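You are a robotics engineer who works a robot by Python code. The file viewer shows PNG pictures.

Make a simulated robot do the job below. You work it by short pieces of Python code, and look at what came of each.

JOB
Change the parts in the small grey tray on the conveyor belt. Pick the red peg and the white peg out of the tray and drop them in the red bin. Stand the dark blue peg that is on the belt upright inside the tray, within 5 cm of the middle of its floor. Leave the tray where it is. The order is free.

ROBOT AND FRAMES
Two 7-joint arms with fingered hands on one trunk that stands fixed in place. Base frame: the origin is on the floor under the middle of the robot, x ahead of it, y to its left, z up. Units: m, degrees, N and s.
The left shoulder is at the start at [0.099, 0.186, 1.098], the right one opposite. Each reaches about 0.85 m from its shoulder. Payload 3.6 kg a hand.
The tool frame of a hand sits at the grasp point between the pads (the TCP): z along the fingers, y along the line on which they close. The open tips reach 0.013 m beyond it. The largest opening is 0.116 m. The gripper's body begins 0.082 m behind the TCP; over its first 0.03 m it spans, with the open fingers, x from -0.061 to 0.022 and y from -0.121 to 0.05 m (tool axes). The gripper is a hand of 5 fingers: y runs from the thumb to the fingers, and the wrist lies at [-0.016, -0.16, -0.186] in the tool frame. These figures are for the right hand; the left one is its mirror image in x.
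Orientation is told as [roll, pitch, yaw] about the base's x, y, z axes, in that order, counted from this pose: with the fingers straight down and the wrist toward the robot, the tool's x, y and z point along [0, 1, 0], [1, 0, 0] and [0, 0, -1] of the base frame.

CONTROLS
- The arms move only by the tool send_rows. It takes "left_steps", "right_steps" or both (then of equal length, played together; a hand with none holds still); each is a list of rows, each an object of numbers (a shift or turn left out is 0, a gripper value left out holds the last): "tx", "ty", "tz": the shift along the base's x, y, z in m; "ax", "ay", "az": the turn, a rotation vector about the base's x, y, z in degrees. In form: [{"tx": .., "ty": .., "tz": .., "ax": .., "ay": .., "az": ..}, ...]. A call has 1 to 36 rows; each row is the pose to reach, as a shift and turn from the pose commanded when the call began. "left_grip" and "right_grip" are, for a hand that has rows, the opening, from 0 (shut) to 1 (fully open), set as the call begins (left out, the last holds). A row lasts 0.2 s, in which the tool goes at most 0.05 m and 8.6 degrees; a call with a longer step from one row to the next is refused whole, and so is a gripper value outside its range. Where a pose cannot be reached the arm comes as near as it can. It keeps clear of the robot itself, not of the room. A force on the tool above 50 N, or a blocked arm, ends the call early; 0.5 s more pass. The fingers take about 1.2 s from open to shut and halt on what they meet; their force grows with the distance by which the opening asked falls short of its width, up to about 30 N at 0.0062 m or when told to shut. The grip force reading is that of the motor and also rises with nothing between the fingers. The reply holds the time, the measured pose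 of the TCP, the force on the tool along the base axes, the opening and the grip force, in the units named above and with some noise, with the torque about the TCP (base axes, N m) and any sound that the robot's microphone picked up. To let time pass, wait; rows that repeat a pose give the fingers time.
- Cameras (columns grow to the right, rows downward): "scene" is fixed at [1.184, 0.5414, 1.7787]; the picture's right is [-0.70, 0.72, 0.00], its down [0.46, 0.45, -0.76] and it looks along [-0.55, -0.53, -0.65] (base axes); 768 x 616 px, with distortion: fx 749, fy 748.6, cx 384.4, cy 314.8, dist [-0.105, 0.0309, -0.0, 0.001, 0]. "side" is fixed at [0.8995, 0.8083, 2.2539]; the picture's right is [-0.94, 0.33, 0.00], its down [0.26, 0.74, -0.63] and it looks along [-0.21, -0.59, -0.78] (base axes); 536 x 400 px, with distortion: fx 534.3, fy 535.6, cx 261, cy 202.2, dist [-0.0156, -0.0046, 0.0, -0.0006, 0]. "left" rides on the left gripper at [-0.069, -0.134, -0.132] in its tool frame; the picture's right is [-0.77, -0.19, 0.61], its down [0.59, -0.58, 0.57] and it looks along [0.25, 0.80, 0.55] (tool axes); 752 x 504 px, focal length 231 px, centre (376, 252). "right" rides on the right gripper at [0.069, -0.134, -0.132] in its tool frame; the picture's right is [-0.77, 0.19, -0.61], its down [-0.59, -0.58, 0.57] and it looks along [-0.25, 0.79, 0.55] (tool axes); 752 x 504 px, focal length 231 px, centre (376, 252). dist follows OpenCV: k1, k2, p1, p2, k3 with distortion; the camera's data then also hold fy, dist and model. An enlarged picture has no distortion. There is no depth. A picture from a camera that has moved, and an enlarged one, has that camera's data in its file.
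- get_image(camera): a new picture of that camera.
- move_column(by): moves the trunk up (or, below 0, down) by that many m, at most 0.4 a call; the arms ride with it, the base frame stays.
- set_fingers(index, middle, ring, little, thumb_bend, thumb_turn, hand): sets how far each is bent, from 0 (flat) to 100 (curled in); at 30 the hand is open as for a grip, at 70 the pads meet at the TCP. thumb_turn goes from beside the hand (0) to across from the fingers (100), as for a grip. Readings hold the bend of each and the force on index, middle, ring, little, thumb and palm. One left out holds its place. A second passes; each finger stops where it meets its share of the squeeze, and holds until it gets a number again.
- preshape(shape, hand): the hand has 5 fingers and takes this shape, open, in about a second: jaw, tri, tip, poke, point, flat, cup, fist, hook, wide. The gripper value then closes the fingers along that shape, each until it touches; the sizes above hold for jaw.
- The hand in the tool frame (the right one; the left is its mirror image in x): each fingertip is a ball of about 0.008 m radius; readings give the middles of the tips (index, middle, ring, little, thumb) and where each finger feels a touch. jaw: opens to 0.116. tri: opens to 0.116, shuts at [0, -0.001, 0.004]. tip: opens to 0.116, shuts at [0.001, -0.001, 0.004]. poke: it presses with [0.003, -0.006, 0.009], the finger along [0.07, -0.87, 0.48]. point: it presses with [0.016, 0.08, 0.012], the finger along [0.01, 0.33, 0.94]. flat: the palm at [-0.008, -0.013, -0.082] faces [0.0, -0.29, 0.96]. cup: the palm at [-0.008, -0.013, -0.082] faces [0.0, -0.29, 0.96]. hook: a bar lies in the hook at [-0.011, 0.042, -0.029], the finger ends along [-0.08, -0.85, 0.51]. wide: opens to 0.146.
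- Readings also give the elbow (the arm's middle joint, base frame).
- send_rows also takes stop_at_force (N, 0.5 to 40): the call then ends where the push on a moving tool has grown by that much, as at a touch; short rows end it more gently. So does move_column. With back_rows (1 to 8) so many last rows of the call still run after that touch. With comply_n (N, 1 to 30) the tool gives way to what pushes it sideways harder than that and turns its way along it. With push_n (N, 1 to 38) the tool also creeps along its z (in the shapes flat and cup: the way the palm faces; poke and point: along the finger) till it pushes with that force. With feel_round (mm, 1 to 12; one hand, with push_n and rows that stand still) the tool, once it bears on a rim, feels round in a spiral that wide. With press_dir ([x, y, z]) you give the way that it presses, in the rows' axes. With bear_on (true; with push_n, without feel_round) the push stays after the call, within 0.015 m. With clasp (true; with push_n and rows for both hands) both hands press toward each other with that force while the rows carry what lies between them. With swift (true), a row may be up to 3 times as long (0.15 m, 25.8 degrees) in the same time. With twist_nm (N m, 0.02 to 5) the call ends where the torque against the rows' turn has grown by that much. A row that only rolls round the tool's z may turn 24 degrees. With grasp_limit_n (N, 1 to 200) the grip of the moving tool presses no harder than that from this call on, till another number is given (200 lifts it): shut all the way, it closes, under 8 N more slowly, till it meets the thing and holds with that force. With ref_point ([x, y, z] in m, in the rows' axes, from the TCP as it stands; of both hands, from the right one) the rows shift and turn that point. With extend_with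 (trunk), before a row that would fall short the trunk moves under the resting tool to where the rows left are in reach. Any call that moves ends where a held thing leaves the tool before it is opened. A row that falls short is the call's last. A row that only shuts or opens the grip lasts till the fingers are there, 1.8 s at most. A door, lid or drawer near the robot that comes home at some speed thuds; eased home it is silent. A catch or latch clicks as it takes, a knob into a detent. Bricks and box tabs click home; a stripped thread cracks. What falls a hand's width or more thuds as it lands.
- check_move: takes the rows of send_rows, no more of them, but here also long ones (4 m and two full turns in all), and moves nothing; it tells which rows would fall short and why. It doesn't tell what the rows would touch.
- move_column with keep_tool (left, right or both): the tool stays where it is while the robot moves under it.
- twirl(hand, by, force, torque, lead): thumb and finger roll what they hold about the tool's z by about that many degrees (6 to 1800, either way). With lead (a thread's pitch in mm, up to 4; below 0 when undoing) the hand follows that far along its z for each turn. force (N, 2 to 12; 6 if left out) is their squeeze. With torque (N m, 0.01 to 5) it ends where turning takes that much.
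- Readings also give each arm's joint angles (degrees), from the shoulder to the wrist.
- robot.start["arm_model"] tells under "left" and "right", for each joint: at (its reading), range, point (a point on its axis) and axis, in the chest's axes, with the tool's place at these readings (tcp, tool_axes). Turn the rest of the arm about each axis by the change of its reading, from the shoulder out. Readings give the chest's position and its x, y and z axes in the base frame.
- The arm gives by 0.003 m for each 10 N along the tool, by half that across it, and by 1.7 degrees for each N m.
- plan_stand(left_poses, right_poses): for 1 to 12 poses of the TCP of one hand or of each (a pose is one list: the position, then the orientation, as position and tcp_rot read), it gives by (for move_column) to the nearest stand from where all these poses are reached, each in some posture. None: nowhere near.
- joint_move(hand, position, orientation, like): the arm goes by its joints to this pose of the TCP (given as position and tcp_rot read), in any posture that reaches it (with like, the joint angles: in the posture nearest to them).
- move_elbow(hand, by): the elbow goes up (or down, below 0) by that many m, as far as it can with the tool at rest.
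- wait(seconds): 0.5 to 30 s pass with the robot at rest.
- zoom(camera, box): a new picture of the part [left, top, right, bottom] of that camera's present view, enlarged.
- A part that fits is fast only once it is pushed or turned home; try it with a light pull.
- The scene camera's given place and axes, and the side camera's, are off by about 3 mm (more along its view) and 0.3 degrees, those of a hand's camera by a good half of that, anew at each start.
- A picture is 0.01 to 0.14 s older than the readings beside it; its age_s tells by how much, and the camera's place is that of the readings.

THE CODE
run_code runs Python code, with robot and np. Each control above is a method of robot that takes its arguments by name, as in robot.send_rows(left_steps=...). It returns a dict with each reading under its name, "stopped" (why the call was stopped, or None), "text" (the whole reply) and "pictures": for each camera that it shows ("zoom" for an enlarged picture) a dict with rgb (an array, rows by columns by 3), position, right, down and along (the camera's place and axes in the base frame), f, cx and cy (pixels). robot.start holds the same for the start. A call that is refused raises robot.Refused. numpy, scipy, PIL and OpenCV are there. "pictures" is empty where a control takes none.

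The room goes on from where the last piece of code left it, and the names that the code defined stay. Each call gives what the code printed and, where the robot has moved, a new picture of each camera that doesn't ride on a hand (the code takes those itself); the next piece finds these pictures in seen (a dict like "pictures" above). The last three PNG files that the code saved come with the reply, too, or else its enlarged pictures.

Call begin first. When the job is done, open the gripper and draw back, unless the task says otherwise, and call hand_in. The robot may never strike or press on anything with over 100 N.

Request:
begin()

```text
The code runs in /workdir/runs/start0.
time_s: 0.0
left_position: [0.5961, 0.0523, 1.1742]
left_tcp_rot: [0.0, 0.2, 0.0]
left_wrist_force: [0.5, 0.3, 0.7]
left_torque: [0.03, 0.0, 0.02]
left_finger_gap: 0.1157
left_finger_force: 0.0
left_shape: jaw
left_bend: [30.0, 30.0, 30.0, 30.0, 30.0, 98.0]
left_finger forces: [0.0, 0.0, 0.0, 0.1, 0.0, 0.0]
left_fingertips: [[-0.0091, 0.066, 0.0052], [0.0106, 0.0662, 0.0057], [0.0282, 0.0662, 0.0], [0.0437, 0.0662, -0.0202], [0.0004, -0.067, 0.0043]]
left_joint angles: [101.3, 41.2, -29.1, 96.6, 51.1, -115.2, 53.1]
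left_elbow: [0.3941, 0.2705, 1.1555]
right_position: [0.4403, -0.4059, 1.1405]
right_tcp_rot: [0.1, 0.0, 0.1]
right_wrist_force: [-0.2, 0.6, 0.1]
right_torque: [0.0, 0.04, 0.0]
right_finger_gap: 0.1161
right_finger_force: 0.0
right_shape: jaw
right_bend: [30.0, 30.0, 30.0, 30.0, 30.0, 98.0]
right_finger forces: [0.0, 0.0, 0.0, 0.1, 0.0, 0.1]
right_fingertips: [[0.0091, 0.0658, 0.0054], [-0.0106, 0.0669, 0.0046], [-0.0276, 0.0666, 0.0], [-0.0446, 0.0656, -0.0204], [0.0003, -0.0669, 0.0031]]
right_joint angles: [7.6, 91.7, 54.9, 109.7, 90.5, -93.6, 22.3]
right_elbow: [0.1085, -0.5018, 1.1087]
trunk travel left (down, up): [-0.275, 0.487]
chest position: [0.0549, -0.0002, 1.0836]
chest axes: [[0.9826, -0.0001, -0.1859], [0.0002, 1.0, 0.0004], [0.1859, -0.0004, 0.9826]]
at 0 s; pictures: scene, side
```

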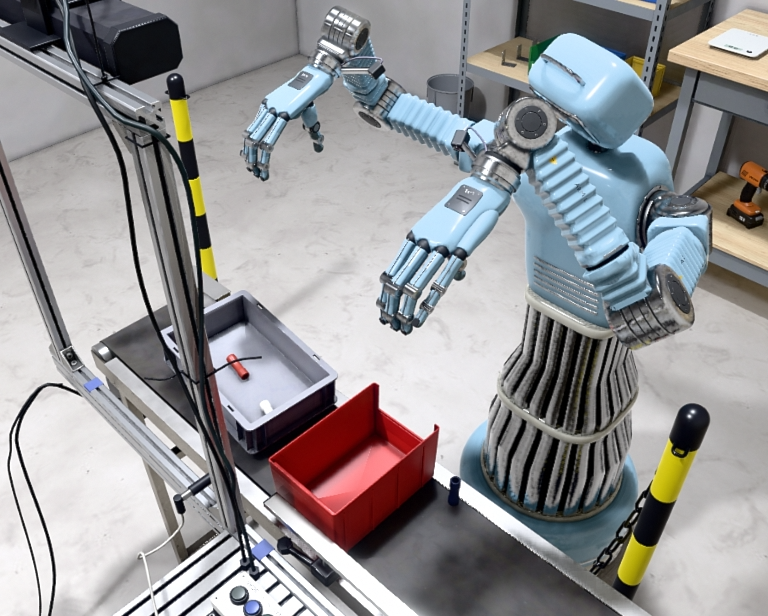

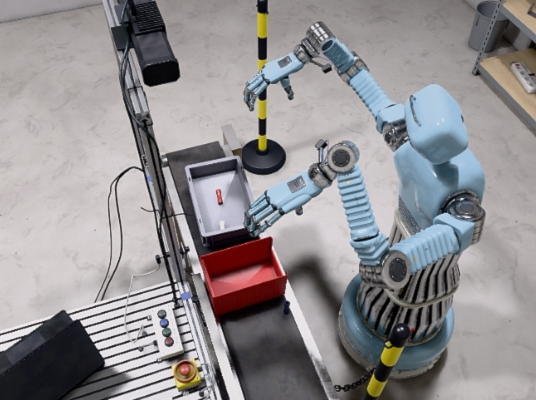

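```python
import json
from PIL import Image
print(robot.start.keys())
print({k:(v if k!='pictures' else None) for k,v in robot.start.items() if k in ('arm_model',)})
for c,p in robot.start['pictures'].items():
    print(c,{k:v for k,v in p.items() if k!='rgb'})
z1=robot.zoom(camera='scene',box=[150,280,350,470])
z2=robot.zoom(camera='scene',box=[400,440,500,540])
z3=robot.zoom(camera='side',box=[170,140,310,330])
print({k:v for k,v in z1['pictures']['zoom'].items() if k!='rgb'}, z1['pictures']['zoom']['rgb'].shape)
```

```text
dict_keys(['stopped', 'text', 'time_s', 'left_position', 'left_tcp_rot', 'left_wrist_force', 'left_torque', 'left_finger_gap', 'left_finger_force', 'left_shape', 'left_bend', 'left_finger forces', 'left_fingertips', 'left_joint angles', 'left_elbow', 'right_position', 'right_tcp_rot', 'right_wrist_force', 'right_torque', 'right_finger_gap', 'right_finger_force', 'right_shape', 'right_bend', 'right_finger forces', 'right_fingertips', 'right_joint angles', 'right_elbow', 'trunk travel left (down, up)', 'chest position', 'chest axes', 'pictures', 'arm_model'])
{'arm_model': {'left': {'at': [101.25, 41.24, -29.11, 96.65, 51.1, -115.17, 53.08], 'range': [[-66.0, 170.0], [-23.0, 147.0], [-147.0, 147.0], [2.0, 144.0], [-164.0, 164.0], [-115.0, 115.0], [-172.0, 172.0]], 'point': [[0.0195, 0.125, 0.0], [0.0392, 0.1859, 0.0229], [0.1231, 0.2175, 0.0501], [0.3193, 0.2709, 0.1348], [0.338, 0.2117, 0.2089], [0.3223, 0.0701, 0.3432], [0.3692, 0.0701, 0.3146]], 'axis': [[0.0001, -0.9555, -0.2951], [-0.1956, -0.2895, 0.937], [-0.8955, -0.3368, -0.2909], [0.4444, -0.642, -0.6248], [0.0802, 0.7232, -0.686], [-0.4153, -0.6014, -0.6825], [-0.8542, -0.0001, 0.52]], 'slides': [False, False, False, False, False, False, False], 'tcp': [0.5141, 0.0539, 0.1898], 'tool_axes':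 [[-0.0005, 1.0, -0.0006], [0.9827, 0.0007, 0.1852], [0.1852, -0.0005, -0.9827]]}, 'right': {'at': [7.6, 91.74, 54.89, 109.66, 90.46, -93.57, 22.3], 'range': [[-66.0, 170.0], [-23.0, 147.0], [-147.0, 147.0], [2.0, 144.0], [-164.0, 164.0], [-115.0, 115.0], [-172.0, 172.0]], 'point': [[0.0195, -0.1241, 0.0001], [0.0222, -0.1921, 0.0002], [0.0255, -0.2856, 0.0033], [0.0467, -0.5024, 0.0363], [0.0915, -0.4945, 0.1216], [0.1751, -0.4203, 0.2824], [0.2221, -0.4203, 0.2539]], 'axis': [[-0.0002, -0.9552, 0.2959], [-0.9912, -0.0391, -0.1268], [0.0352, -0.9988, 0.033], [-0.8844, -0.0157, 0.4665], [0.4265, 0.3789, 0.8213], [0.1968, -0.9251, 0.3246], [0.8546, -0.0004, -0.5193]], 'slides': [False, False, False, False, False, False, False], 'tcp': [0.367, -0.4042, 0.1291], 'tool_axes': [[0.0002, 1.0, -0.0004], [0.9826, -0.0002, 0.1859], [0.1859, -0.0004, -0.9826]]}}}
scene {'position': array([1.184 , 0.5414, 1.7787]), 'right': array([-0.6966,  0.7175,  0.    ]), 'down': array([ 0.4631,  0.4496, -0.7638]), 'along': array([-0.548 , -0.5321, -0.6454]), 'f': 749.0, 'cx': 384.4, 'cy': 314.8, 'fy': 748.6, 'dist': array([-0.105 ,  0.0309, -0.    ,  0.001 ,  0.    ]), 'model': 'radial', 'age_s': 0.03}
right {'position': array([ 0.3064, -0.3358,  1.2736]), 'right': array([ 0.188 , -0.7704,  0.6093]), 'down': array([-0.5779, -0.5883, -0.5656]), 'along': array([ 0.7941, -0.2459, -0.5559]), 'f': 231.1, 'cx': 376.0, 'cy': 252.0, 'age_s': 0.034}
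left {'position': array([ 0.4636, -0.0162,  1.3068]), 'right': array([-0.1864, -0.7681, -0.6126]), 'down': array([-0.5777,  0.59  , -0.564 ]), 'along': array([ 0.7947,  0.2487, -0.5538]), 'f': 231.1, 'cx': 376.0, 'cy': 252.0, 'age_s': 0.056}
side {'position': array([0.8995, 0.8083, 2.2539]), 'right': array([-0.9437,  0.3307,  0.    ]), 'down': array([ 0.2579,  0.736 , -0.626 ]), 'along': array([-0.207 , -0.5907, -0.7799]), 'f': 534.3, 'cx': 261.0, 'cy': 202.2, 'fy': 535.6, 'dist': array([-0.0156, -0.0046,  0.    , -0.0006,  0.    ]), 'model': 'radial', 'age_s': 0.025}
{'position': array([1.184 , 0.5414, 1.7787]), 'right': array([-0.6966,  0.7175,  0.    ]), 'down': array([ 0.4631,  0.4496, -0.7638]), 'along': array([-0.548 , -0.5321, -0.6454]), 'f': 2385.2, 'cx': 817.9, 'cy': 112.1, 'age_s': 0.03} (614, 768, 3)
at 0 s; pictures: 002_zoom.png, 003_zoom.png, 004_zoom.png
```

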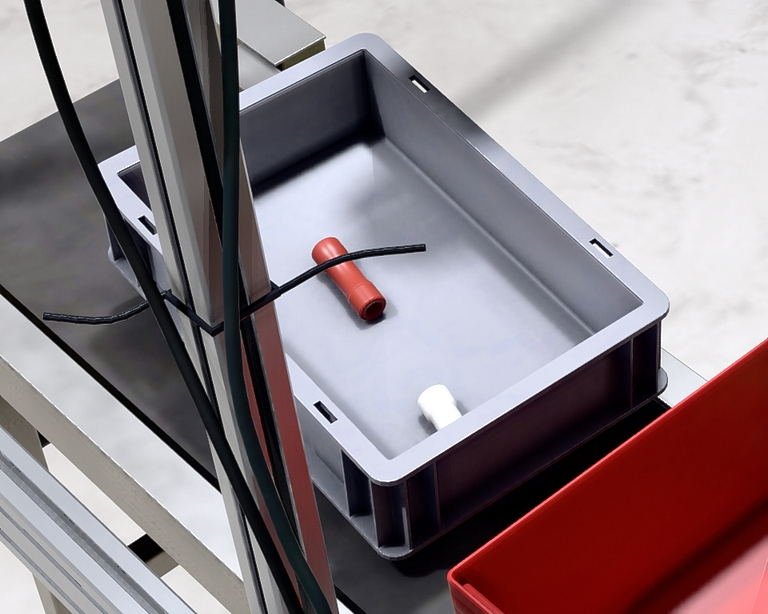

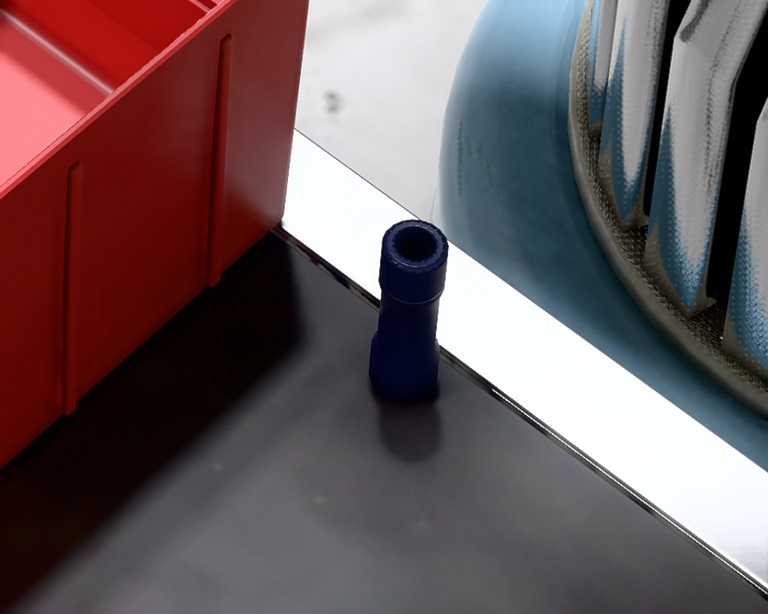

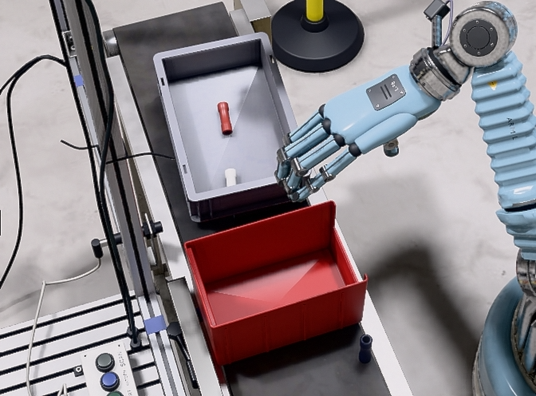

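```python
import cv2
def ray(p,u,v):
    if 'dist' in p and p.get('dist') is not None:
        K=np.array([[p['f'],0,p['cx']],[0,p.get('fy',p['f']),p['cy']],[0,0,1]])
        x,y=cv2.undistortPoints(np.array([[[u,v]]],float),K,np.array(p['dist']))[0,0]
    else:
        x=(u-p['cx'])/p['f'];y=(v-p['cy'])/p.get('fy',p['f'])
    d=np.array(p['along'])+x*np.array(p['right'])+y*np.array(p['down'])
    return np.array(p['position']),d/np.linalg.norm(d)
def atz(p,u,v,z):
    o,d=ray(p,u,v);return o+d*(z-o[2])/d[2]
def tri(*obs):
    A=np.zeros((3,3));b=np.zeros(3);rs=[]
    for p,u,v in obs:
        o,d=ray(p,u,v);M=np.eye(3)-np.outer(d,d);A+=M;b+=M@o;rs.append((M,o))
    X=np.linalg.solve(A,b)
    return X,[round(float(np.linalg.norm(M@(X-o))),4) for M,o in rs]
def proj(p,X):
    d=np.array(X)-p['position'];c=np.array([d@p['right'],d@p['down'],d@p['along']])
    x,y=c[0]/c[2],c[1]/c[2]
    if p.get('dist') is not None:
        k=p['dist'];r2=x*x+y*y;s=1+k[0]*r2+k[1]*r2*r2+k[4]*r2**3
        x,y=x*s+2*k[2]*x*y+k[3]*(r2+2*x*x),y*s+k[2]*(r2+2*y*y)+2*k[3]*x*y
    return np.array([p['cx']+p['f']*x,p['cy']+p.get('fy',p['f'])*y])
def save(p,name,scale=1):
    im=Image.fromarray(p['rgb'])
    if scale!=1: im=im.resize((int(im.width*scale),int(im.height*scale)),Image.LANCZOS)
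    im.save(name)
def zoom(c,box):
    return robot.zoom(camera=c,box=[int(b) for b in box])['pictures']['zoom']
def img(c):
    return robot.get_image(camera=c)['pictures'][c]
np.set_printoptions(precision=4,suppress=True)
S=robot.start['pictures']
Z1=z1['pictures']['zoom'];Z2=z2['pictures']['zoom']
save(S['left'],'l.png',1.5);save(S['right'],'r.png',1.5)
Z4=zoom('side',[180,150,270,250])
save(Z4,'z4.png')
```

```text
at 0 s; pictures: l.png, r.png, z4.png
```

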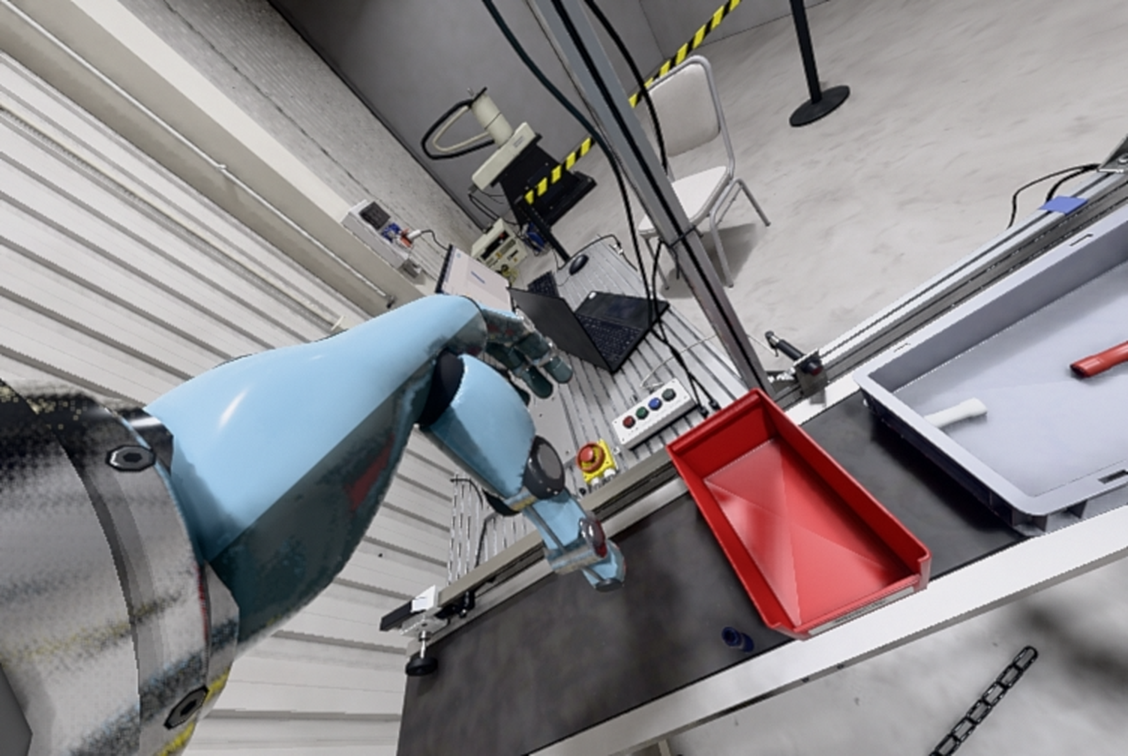

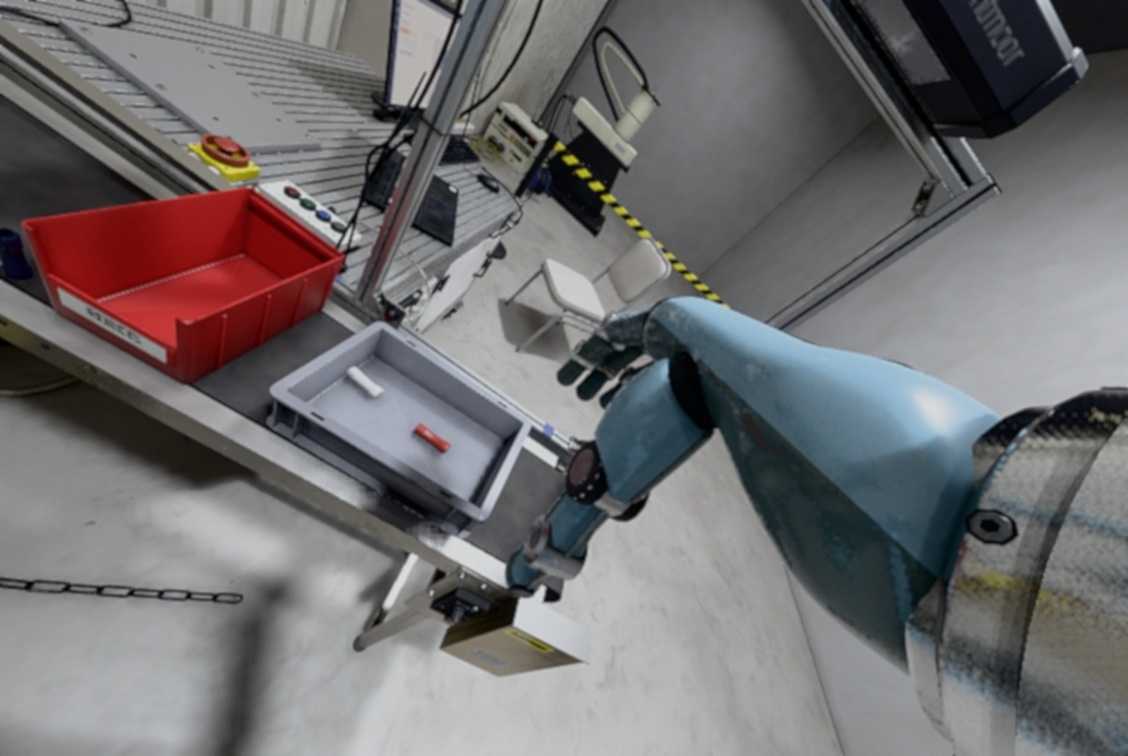

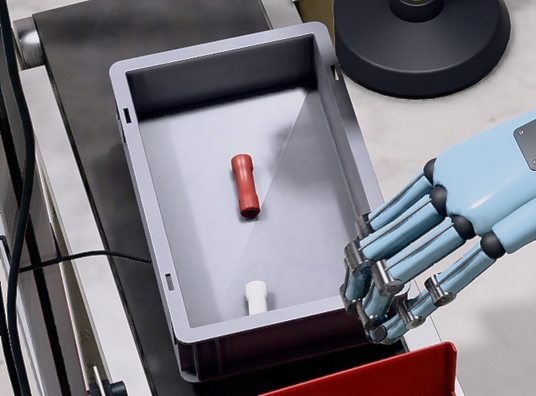

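```python
ZR=zoom('right',[170,200,370,360]);ZL=zoom('left',[552,130,752,370]);ZB=zoom('left',[440,380,560,470])
save(ZR,'zr.png');save(ZL,'zl.png');save(ZB,'zb.png')
for z in (ZR,ZL,ZB):print(z['rgb'].shape,z['f'])
```

```text
(504, 752, 3) 727.8
(504, 752, 3) 485.2
(504, 752, 3) 1293.9
at 0 s; pictures: zr.png, zl.png, zb.png
```

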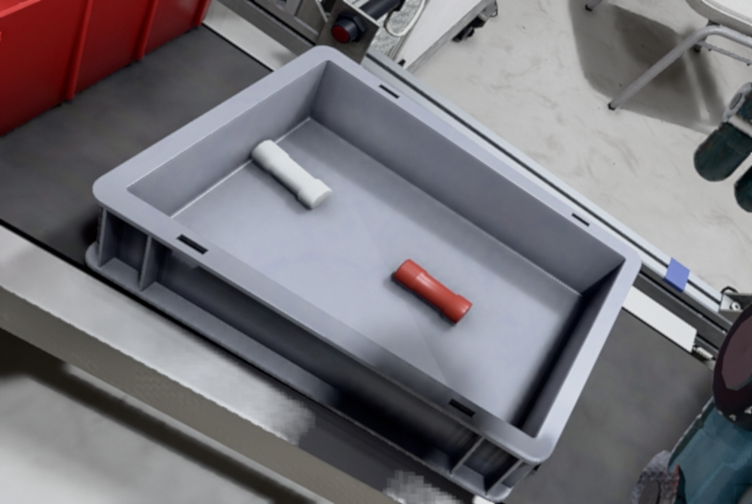

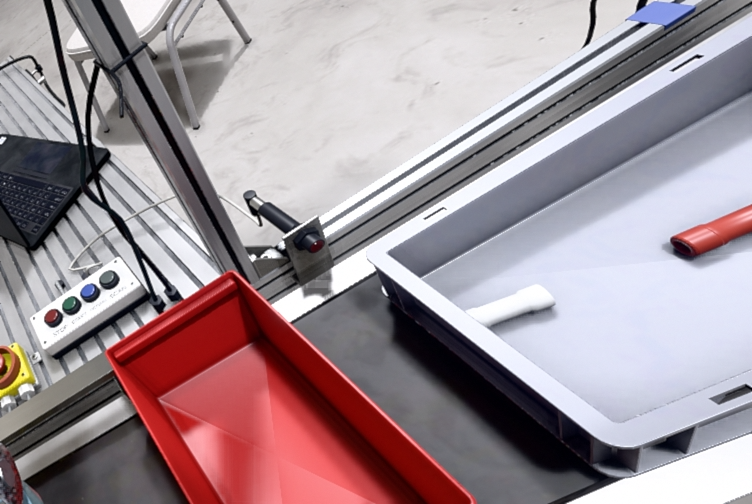

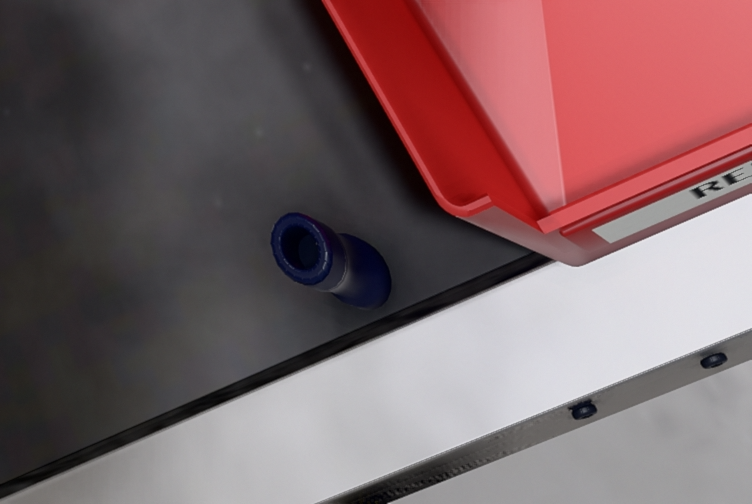

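```python
print('near -y',tri((Z1,364,48),(ZR,533,438),(Z4,313,33)))
print('near +y',tri((Z1,643,303),(ZR,127,189),(ZL,619,423)))
print('far +y',tri((Z1,389,459),(ZR,328,59),(Z4,191,328),(ZL,386,253)))
print('far -y',tri((Z1,117,174),(ZR,626,258),(Z4,126,72)))
print('floor near -y',tri((Z1,384,137),(Z4,312,87)))
print('red +y',tri((Z1,373,309),(ZR,400,272),(ZL,682,246),(Z4,250,212)))
print('red -y',tri((Z1,326,250),(ZR,463,312),(Z4,241,160)))
print('white -y',tri((Z1,434,398),(ZR,322,197),(ZL,548,296),(Z4,256,287)))
print('blue top',tri((Z2,414,243),(ZB,301,248)))
print('blue bot',tri((Z2,404,380),(ZB,362,273)))
sc=S['scene'];L=S['left'];R=S['right']
print('bin far -y',tri((sc,270,459),(L,757/1.5,389/1.5),(R,344/1.5,255/1.5)))
print('bin far +y',tri((sc,333,518),(L,668/1.5,447/1.5),(R,250/1.5,188/1.5)))
print('bin near -y',tri((sc,376,383),(L,929/1.5,553/1.5),(R,180/1.5,320/1.5)))
print('bin near +y',tri((sc,438,427),(R,24/1.5,220/1.5),(ZB,455,212)))
print('bin bottom near +y',tri((Z2,281,226),(R,52/1.5,308/1.5),(ZB,578,264)))
```

```text
near -y (array([ 0.5485, -0.4656,  0.8561]), [0.0031, 0.0021, 0.004])
near +y (array([ 0.5668, -0.1922,  0.8326]), [0.0019, 0.0025, 0.0008])
far +y (array([ 0.7382, -0.2021,  0.8354]), [0.0024, 0.0017, 0.0033, 0.0018])
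far -y (array([ 0.721 , -0.4754,  0.8569]), [0.0037, 0.0011, 0.0042])
floor near -y (array([ 0.548 , -0.4677,  0.7815]), [0.0036, 0.0036])
red +y (array([ 0.6499, -0.3399,  0.7872]), [0.0022, 0.0033, 0.0036, 0.0041])
red -y (array([ 0.6413, -0.3945,  0.7943]), [0.0032, 0.0017, 0.0038])
white -y (array([ 0.6674, -0.2623,  0.7837]), [0.0028, 0.001, 0.0002, 0.0032])
blue top (array([0.573 , 0.1088, 0.8074]), [0.0019, 0.0019])
blue bot (array([0.5733, 0.1094, 0.7479]), [0.0013, 0.0013])
bin far -y (array([ 0.7829, -0.0921,  0.8727]), [0.0005, 0.0005, 0.001])
bin far +y (array([0.7851, 0.0545, 0.869 ]), [0.0024, 0.0008, 0.0029])
bin near -y (array([ 0.5511, -0.0902,  0.8731]), [0.0022, 0.0033, 0.0052])
bin near +y (array([0.5523, 0.0525, 0.8747]), [0.004, 0.0027, 0.0014])
bin bottom near +y (array([0.555 , 0.0519, 0.7504]), [0.0046, 0.0059, 0.0035])
at 0 s; pictures: none, as the robot has not moved
```

```python
A=zoom('right',[260,310,360,390]);B=zoom('scene',[85,270,265,420]);C=zoom('scene',[220,360,360,480])
save(A,'a.png');save(B,'b.png');save(C,'c.png')
```

```text
at 0 s; pictures: a.png, b.png, c.png
```

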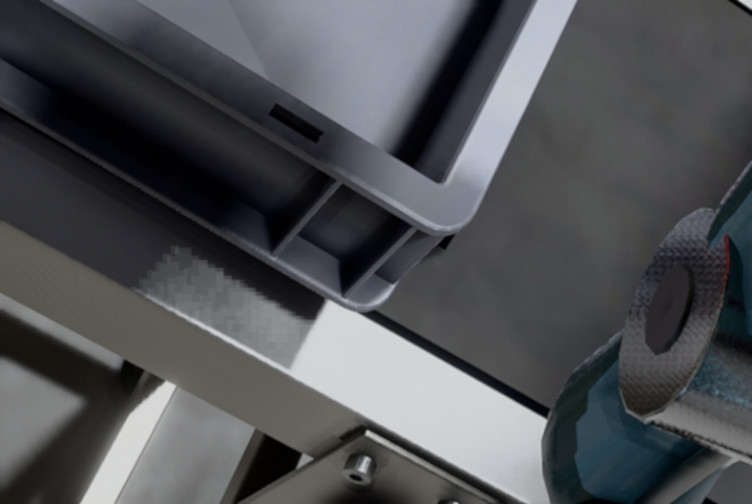

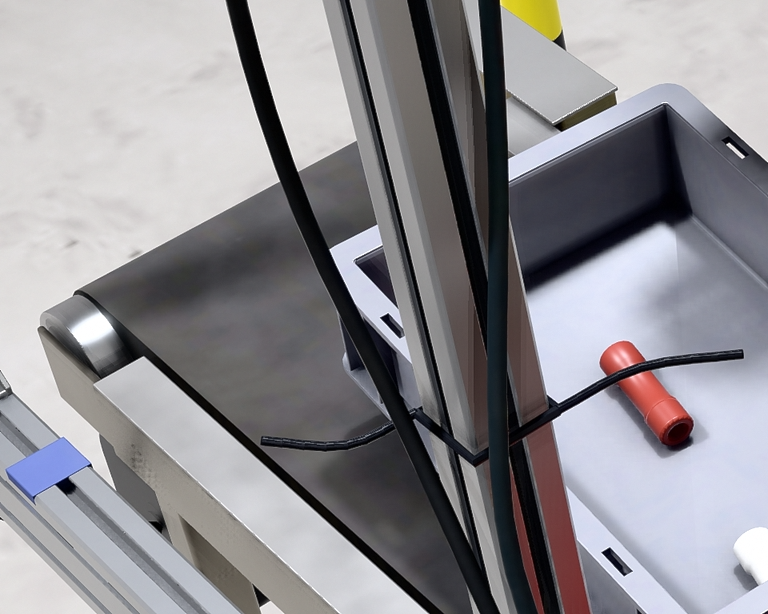

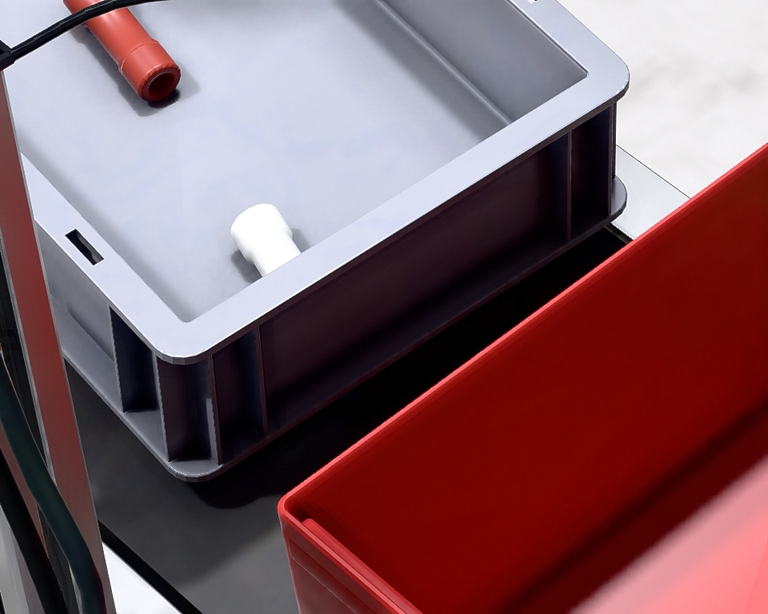

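```python
Z3=z3['pictures']['zoom'];sd=S['side']
print('tie tip',tri((B,743,354),(Z3,176,158)))
print('tie other',tri((B,262,441),(Z3,61,141)))
print('tie post',tri((B,482,460),(Z3,105,160),(R,436/1.5,128/1.5)))
print('housing',tri((sc,181,62),(sd,180,80)), tri((sc,130,82),(sd,147,86)))
print('dark thing at .76', atz(A,447,243,0.76), atz(A,447,243,0.75), atz(A,447,243,0.77))
print('belt end', atz(B,75,293,0.75), atz(sd,165,153,0.75), tri((B,75,293),(Z4,32,15)))
print('rail edge', atz(A,545,412,0.75),atz(A,380,315,0.75), atz(Z2,760,600,.75), atz(ZB,10,490,.75))
from scipy.spatial.transform import Rotation as Rot, Slerp
R0=np.array([[0,1,0],[1,0,0],[0,0,-1.]]).T
def RM(rpy): return Rot.from_euler('xyz',rpy,degrees=True).as_matrix()@R0
def RPY(Rm): return Rot.from_matrix(Rm@R0.T).as_euler('xyz',degrees=True)
for h in('left','right'):
    p=S[h];Rm=RM(robot.start[h+'_tcp_rot'])
    print(h,Rm.T@(p['position']-robot.start[h+'_position']),Rm.T@p['right'],Rm.T@p['down'],Rm.T@p['along'])
```

```text
tie tip (array([ 0.774 , -0.089 ,  1.0853]), [0.0011, 0.0011])
tie other (array([ 0.9112, -0.1621,  1.0917]), [0.0011, 0.0011])
tie post (array([ 0.8644, -0.1094,  1.0905]), [0.0041, 0.0036, 0.0007])
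housing (array([ 0.7457, -0.2113,  1.4527]), [0.0015, 0.0015]) (array([ 0.8219, -0.2027,  1.4577]), [0.0032, 0.0032])
dark thing at .76 [ 0.585  -0.5054  0.76  ] [ 0.5904 -0.5087  0.75  ] [ 0.5795 -0.5021  0.77  ]
belt end [ 0.784  -0.6703  0.75  ] [ 0.7723 -0.686   0.75  ] (array([ 0.7676, -0.722 ,  0.7074]), [0.0011, 0.0011])
rail edge [ 0.5535 -0.5697  0.75  ] [ 0.5547 -0.4956  0.75  ] [0.5631 0.2203 0.75  ] [0.5576 0.2561 0.75  ]
left [-0.0685 -0.133  -0.1321] [-0.7681 -0.1843  0.6132] [ 0.59   -0.5757  0.566 ] [0.2487 0.7966 0.551 ]
right [ 0.0706 -0.1338 -0.133 ] [-0.7697  0.1867 -0.6106] [-0.5883 -0.5789  0.5646] [-0.2483  0.7937  0.5555]
at 0 s; pictures: none, as the robot has not moved
```

```python
last=dict(robot.start)
cmd={h:[np.array(robot.start[h+'_position'],float),RM(robot.start[h+'_tcp_rot'])] for h in('left','right')}
def rows_for(h,wps,step=0.03,astep=6.0,start=None):
    p0,Rr0=cmd[h] if start is None else start
    rows=[];pp,RR=p0,Rr0
    for p,Rm in wps:
        p=np.array(p,float)
        if Rm is None: Rm=RR
        Rm=np.array(Rm,float)
        if Rm.shape==(3,): Rm=RM(Rm)
        rv=Rot.from_matrix(Rm@RR.T).as_rotvec()
        n=int(max(1,np.ceil(np.linalg.norm(p-pp)/step-1e-6),np.ceil(np.degrees(np.linalg.norm(rv))/astep-1e-6)))
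        for i in range(1,n+1):
            s=i/n;pi=pp+(p-pp)*s;Ri=Rot.from_rotvec(rv*s).as_matrix()@RR
            a=np.degrees(Rot.from_matrix(Ri@Rr0.T).as_rotvec());t=pi-p0
            rows.append(dict(tx=float(t[0]),ty=float(t[1]),tz=float(t[2]),ax=float(a[0]),ay=float(a[1]),az=float(a[2])))
        pp,RR=p,Rm
    return rows,pp,RR
def show(r,h):
    print('t',r.get('time_s'),'stopped',r['stopped'],'pos',r[h+'_position'],'rot',r[h+'_tcp_rot'],'F',r[h+'_wrist_force'],'gap',r[h+'_finger_gap'],'gf',r[h+'_finger_force'],'ff',r.get(h+'_finger forces'),'J',r[h+'_joint angles'],'elbow',r[h+'_elbow'])
    ex=[l for l in r['text'].split('\n') if not any(l.startswith(k) for k in('left_','right_','time_s','chest','trunk travel'))]
    if ex: print('   ',ex)
def sync(h,r=None):
    r=r or last
    cmd[h]=[np.array(r[h+'_position'],float),RM(r[h+'_tcp_rot'])]
def go(h,*wps,step=0.03,astep=6.0,grip=None,hold=0,**kw):
    global last
    rows,p,Rm=rows_for(h,wps,step,astep)
    rows+= [rows[-1]]*hold
    assert len(rows)<=36,len(rows)
    a={h+'_steps':rows}
    if grip is not None:a[h+'_grip']=grip
    r=robot.send_rows(**a,**kw);last=r
    err=np.linalg.norm(np.array(r[h+'_position'])-p)
    if r['stopped'] or err>0.004: sync(h,r);print('RESYNC err',err)
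    else: cmd[h]=[p,Rm]
    show(r,h);return r
def chk(h,*wps,step=0.05,astep=8.5):
    rows,p,Rm=rows_for(h,wps,step,astep)
    r=robot.check_move(**{h+'_steps':rows});print(r['text']);return r
print('motor box',tri((B,616,90),(R,587/1.5,660/1.5)), tri((B,556,124),(Z4,297,3)))
print('bollard top', tri((sc,175,80),(sd,262,0)), atz(sd,263,155,0.03))
chk('right',([0.48,-0.62,0.95],[0,0,40]))
```

```text
motor box (array([ 0.4695, -0.7017,  0.7328]), [0.0516, 0.0516]) (array([ 0.5136, -0.6397,  0.72  ]), [0.0005, 0.0005])
bollard top (array([ 0.1695, -1.257 ,  0.9608]), [0.0019, 0.0019]) [ 0.1837 -1.1996  0.03  ]
right hand would fall short: row 6 (row 6: the arm is stretched; short by 0.005 m and 1.0 degrees; no clear posture reaches the last pose from here; it does with the tool turned by [-23.0, -19.0, 0.0] degrees about the base axes; with extend_with the robot looks for a place from which the rows are in reach)
right fingertips at the last pose, as now bent (base frame): [[0.525, -0.57, 0.946], [0.537, -0.584, 0.946], [0.549, -0.598, 0.951], [0.559, -0.61, 0.971], [0.429, -0.662, 0.947]]
at 0 s; pictures: scene, side
```

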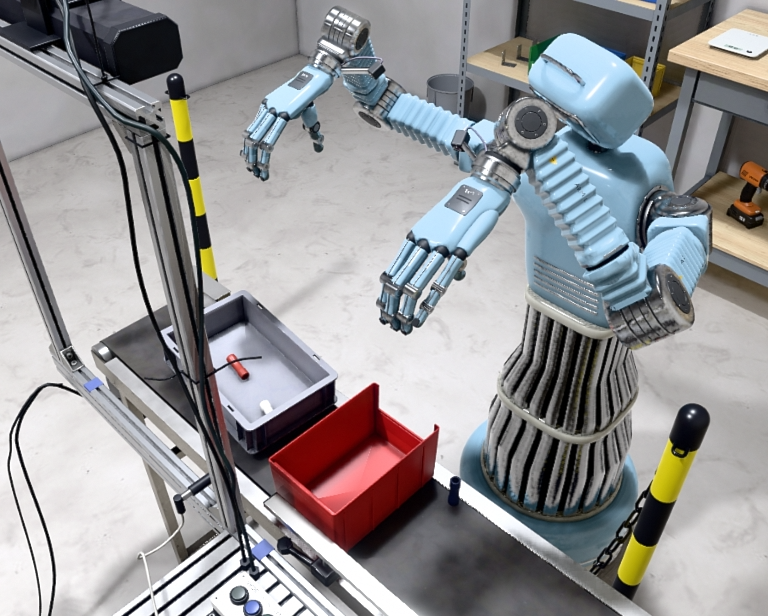

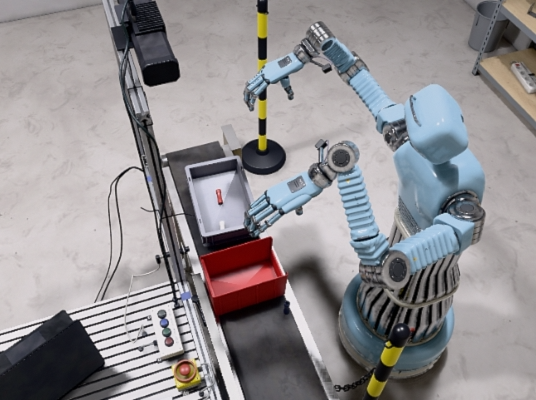

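```python
def ps(**k):
    r=robot.plan_stand(**k);print({a:b for a,b in r.items() if a not in('pictures','text','stopped')},r['text'][:300])
ps(right_poses=[[0.645,-0.367,0.79,0,0,-8],[0.67,-0.235,0.78,0,0,-5],[0.66,-0.02,0.95,0,0,0],[0.645,-0.367,0.97,0,0,-8]])
ps(right_poses=[[0.573,0.109,0.79,0,0,0]])
ps(right_poses=[[0.573,0.109,0.79,0,0,-20]])
ps(left_poses=[[0.573,0.109,0.79,0,0,0]])
ps(left_poses=[[0.643,-0.334,0.81,0,0,-45]])
ps(left_poses=[[0.643,-0.334,0.81,0,0,-80]])
ps(left_poses=[[0.643,-0.334,0.81,0,-20,-60]])
ps(right_poses=[[0.48,-0.62,0.92,0,0,30]])
```

```text
{'by': 0.0} by: 0.0
{'by': 0.0} by: 0.0
{'by': -0.1} by: -0.1
{'by': 0.0} by: 0.0
{'by': -0.2} by: -0.2
{'by': None} by: None
{'by': -0.2} by: -0.2
{'by': None} by: None
at 0 s; pictures: scene, side
```

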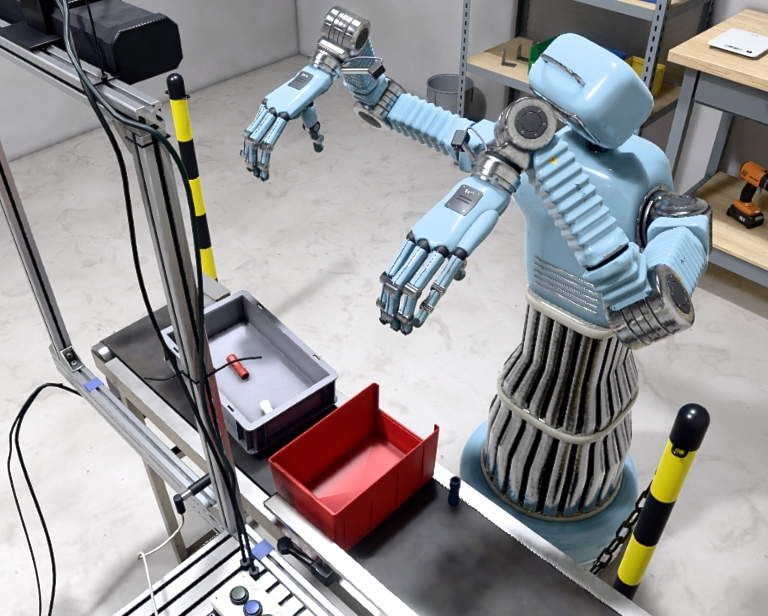

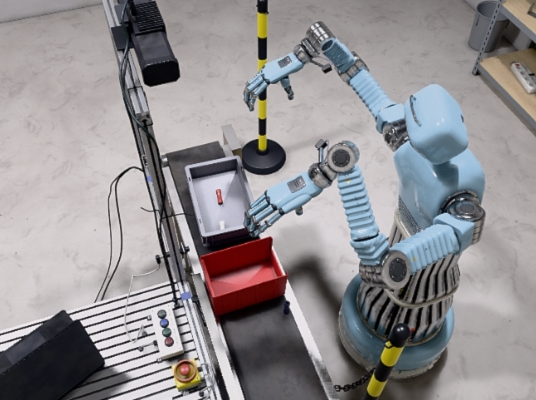

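```python
r=chk('right',([0.56,-0.62,0.95],[0,0,5]))
if 'fall short' not in r['text'] or 'no row' in r['text']:
    go('right',([0.56,-0.62,0.95],[0,0,5]),hold=2)
    P1=img('right');save(P1,'p1.png',1.5)
```

```text
every row is in reach
right fingertips at the last pose, as now bent (base frame): [[0.625, -0.604, 0.946], [0.627, -0.623, 0.946], [0.629, -0.641, 0.951], [0.63, -0.657, 0.971], [0.494, -0.624, 0.947]]
t 3.4 stopped None pos [0.5605, -0.62, 0.9509] rot [-0.1, 0.1, 4.7] F [-0.5, -0.1, 0.6] gap 0.1161 gf 0.1 ff [0.0, 0.0, 0.0, 0.0, 0.0, 0.0] J [31.8, 79.3, 14.3, 55.4, 87.7, -71.2, -34.4] elbow [0.1788, -0.4896, 1.0464]
    ["right joints allow a turn about the tool's z of: [120.0, -10.0]"]
at 3 s; pictures: scene, side, p1.png
```

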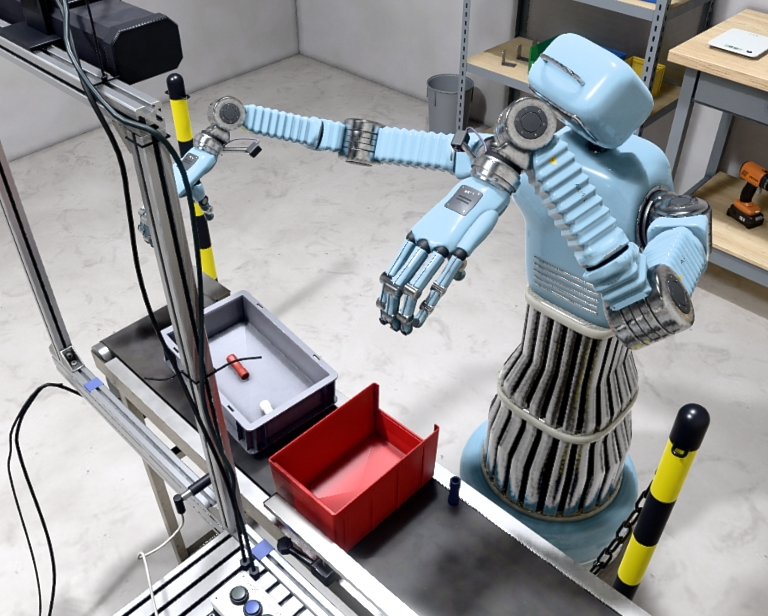

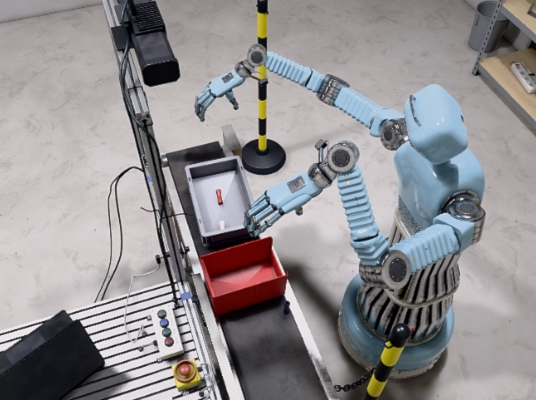

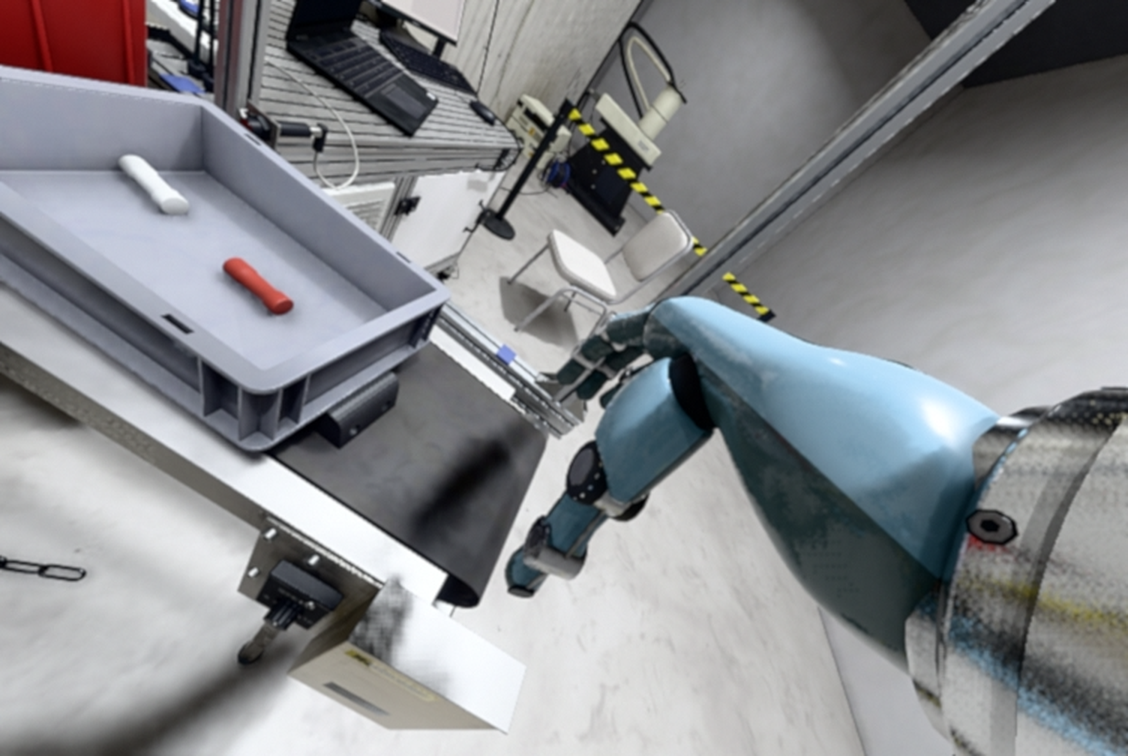

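```python
A1=zoom('right',[170,215,310,320]);A2=zoom('right',[50,80,230,225])
save(A1,'a1.png');save(A2,'a2.png')
```

```text
at 3 s; pictures: a1.png, a2.png
```

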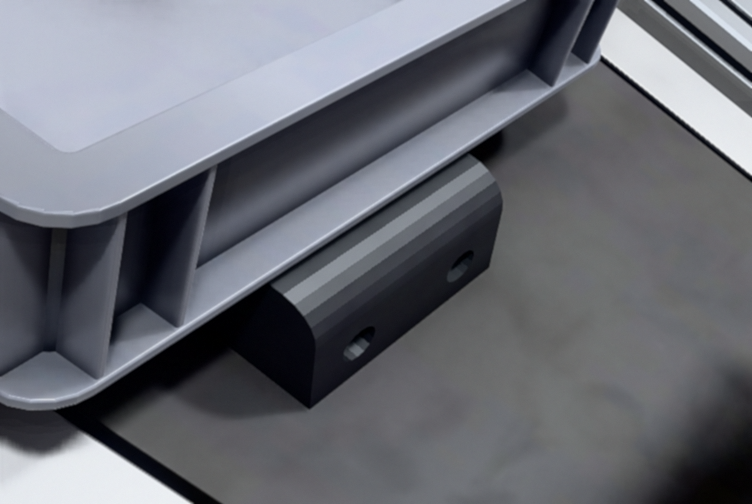

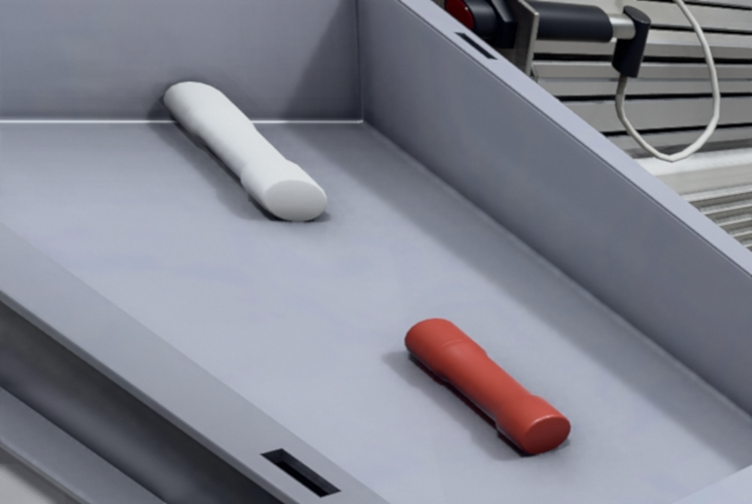

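```python
print('red -y',tri((A2,547,434),(ZR,463,313)), tri((A2,547,434),(Z4,241,160),(Z1,324,250)),tri((A2,547,434),(ZR,463,313),(Z4,241,160),(Z1,324,250)))
print('red +y',tri((A2,428,336),(ZR,400,272),(ZL,682,246)),tri((A2,428,336),(Z1,373,309),(ZL,682,246),(Z4,250,212)))
print('white -y',tri((A2,296,200),(ZR,322,198),(ZL,548,296)),tri((A2,296,200),(Z1,434,398),(ZR,322,197),(ZL,548,296),(Z4,256,287)))
print('white +y',tri((A2,190,98),(ZR,260,151)))
print('floor far +y',tri((A2,362,121),(ZR,310,116)))
print('rim near -y',tri((A1,66,154),(ZR,533,438)),tri((A1,66,154),(ZR,533,438),(Z1,364,48),(Z4,313,33)))
print('rim far +y',tri((P1,201/1.5,106/1.5),(ZR,328,59),(ZL,386,253)))
print('rim far -y',tri((P1,433/1.5,291/1.5),(ZR,626,258),(Z1,117,174)))
print('cleat', atz(A1,310,407,.75),atz(A1,489,268,.75))
```

```text
red -y (array([ 0.6412, -0.3933,  0.7949]), [0.0012, 0.0012]) (array([ 0.6421, -0.3945,  0.7954]), [0.0011, 0.0038, 0.0039]) (array([ 0.6417, -0.3943,  0.7949]), [0.0012, 0.0019, 0.0038, 0.0039])
red +y (array([ 0.6495, -0.3377,  0.789 ]), [0.0015, 0.0039, 0.0033]) (array([ 0.6506, -0.3377,  0.7907]), [0.0016, 0.0033, 0.0017, 0.0039])
white -y (array([ 0.6672, -0.2619,  0.7839]), [0.0005, 0.0008, 0.0003]) (array([ 0.6674, -0.2621,  0.784 ]), [0.0003, 0.003, 0.0009, 0.0001, 0.0032])
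white +y (array([ 0.6759, -0.2072,  0.7811]), [0.0018, 0.0018])
floor far +y (array([ 0.737 , -0.2083,  0.7698]), [0.0004, 0.0004])
rim near -y (array([ 0.5476, -0.4628,  0.8584]), [0.0008, 0.0008]) (array([ 0.5486, -0.464 ,  0.8578]), [0.0015, 0.0016, 0.0039, 0.0038])
rim far +y (array([ 0.7391, -0.2011,  0.834 ]), [0.0003, 0.0012, 0.0014])
rim far -y (array([ 0.723 , -0.4732,  0.8554]), [0.0026, 0.0019, 0.0012])
cleat [ 0.5907 -0.5095  0.75  ] [ 0.6618 -0.5146  0.75  ]
at 3 s; pictures: none, as the robot has not moved
```

```python
print('left bollard',tri((sc,692,415),(sd,403,331)))
go('right',([0.62,-0.40,0.97],[-5,0,-8.5]),hold=1)
for g in (0.7,0.5,0.35,0.2,0.12):
    r=robot.send_rows(right_steps=[{}]*3,right_grip=g)
    print(g,r['right_finger_gap'],r['right_bend'],r['right_fingertips'])
r=robot.send_rows(right_steps=[{}]*3,right_grip=0.4);last=r
print(r['right_finger_gap'],r['right_bend'],r['right_fingertips'])
P2=img('right');save(P2,'p2.png',1.5)
H1=zoom('side',[190,90,330,210]);save(H1,'h1.png')
H2=zoom('scene',[160,120,360,300]);save(H2,'h2.png')
```

```text
left bollard (array([0.3554, 0.3606, 0.9775]), [0.0018, 0.0018])
t 6.2 stopped None pos [0.6194, -0.4002, 0.9706] rot [-5.2, 0.0, -8.8] F [0.0, 1.1, 1.0] gap 0.1161 gf 0.2 ff [0.1, 0.0, 0.1, 0.1, 0.0, 0.1] J [43.1, 77.3, -8.4, 102.6, 54.8, -76.2, 32.3] elbow [0.2125, -0.4751, 1.0459]
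    ["right joints allow a turn about the tool's z of: [110.0, -70.0]"]
0.7 0.082 [42.0, 42.0, 42.0, 42.0, 41.0, 99.0] [[0.0091, 0.0483, 0.0045], [-0.0106, 0.0476, 0.0042], [-0.0274, 0.049, -0.0002], [-0.0438, 0.0528, -0.017], [-0.0003, -0.0499, 0.005]]
0.5 0.0588 [50.0, 50.0, 50.0, 50.0, 49.0, 100.0] [[0.0091, 0.036, 0.0048], [-0.0092, 0.0364, 0.0052], [-0.0271, 0.0366, 0.0008], [-0.0437, 0.039, -0.0176], [-0.0003, -0.0362, 0.0052]]
0.35 0.0421 [56.0, 56.0, 56.0, 56.0, 55.0, 100.0] [[0.0091, 0.0275, 0.0051], [-0.0098, 0.0281, 0.0045], [-0.0278, 0.0291, 0.0005], [-0.0444, 0.0308, -0.0168], [0.0004, -0.0292, 0.0052]]
0.2 0.0162 [62.0, 62.0, 62.0, 62.0, 68.0, 100.0] [[0.0087, 0.0195, 0.0038], [-0.0101, 0.0193, 0.0038], [-0.0273, 0.0198, 0.0], [-0.0445, 0.0232, -0.0172], [-0.0004, -0.0198, 0.0054]]
0.12 0.0121 [65.0, 65.0, 65.0, 65.0, 66.0, 100.0] [[0.0096, 0.0148, 0.0048], [-0.0099, 0.0138, 0.0058], [-0.0264, 0.015, -0.0004], [-0.0438, 0.018, -0.0169], [0.0007, -0.0149, 0.0039]]
0.0468 [54.0, 54.0, 54.0, 54.0, 54.0, 100.0] [[0.0084, 0.0304, 0.0053], [-0.0102, 0.031, 0.0053], [-0.0272, 0.0312, -0.0003], [-0.0447, 0.0342, -0.0167], [0.0004, -0.0324, 0.0052]]
at 15 s; pictures: scene, side, p2.png, h1.png, h2.png
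```

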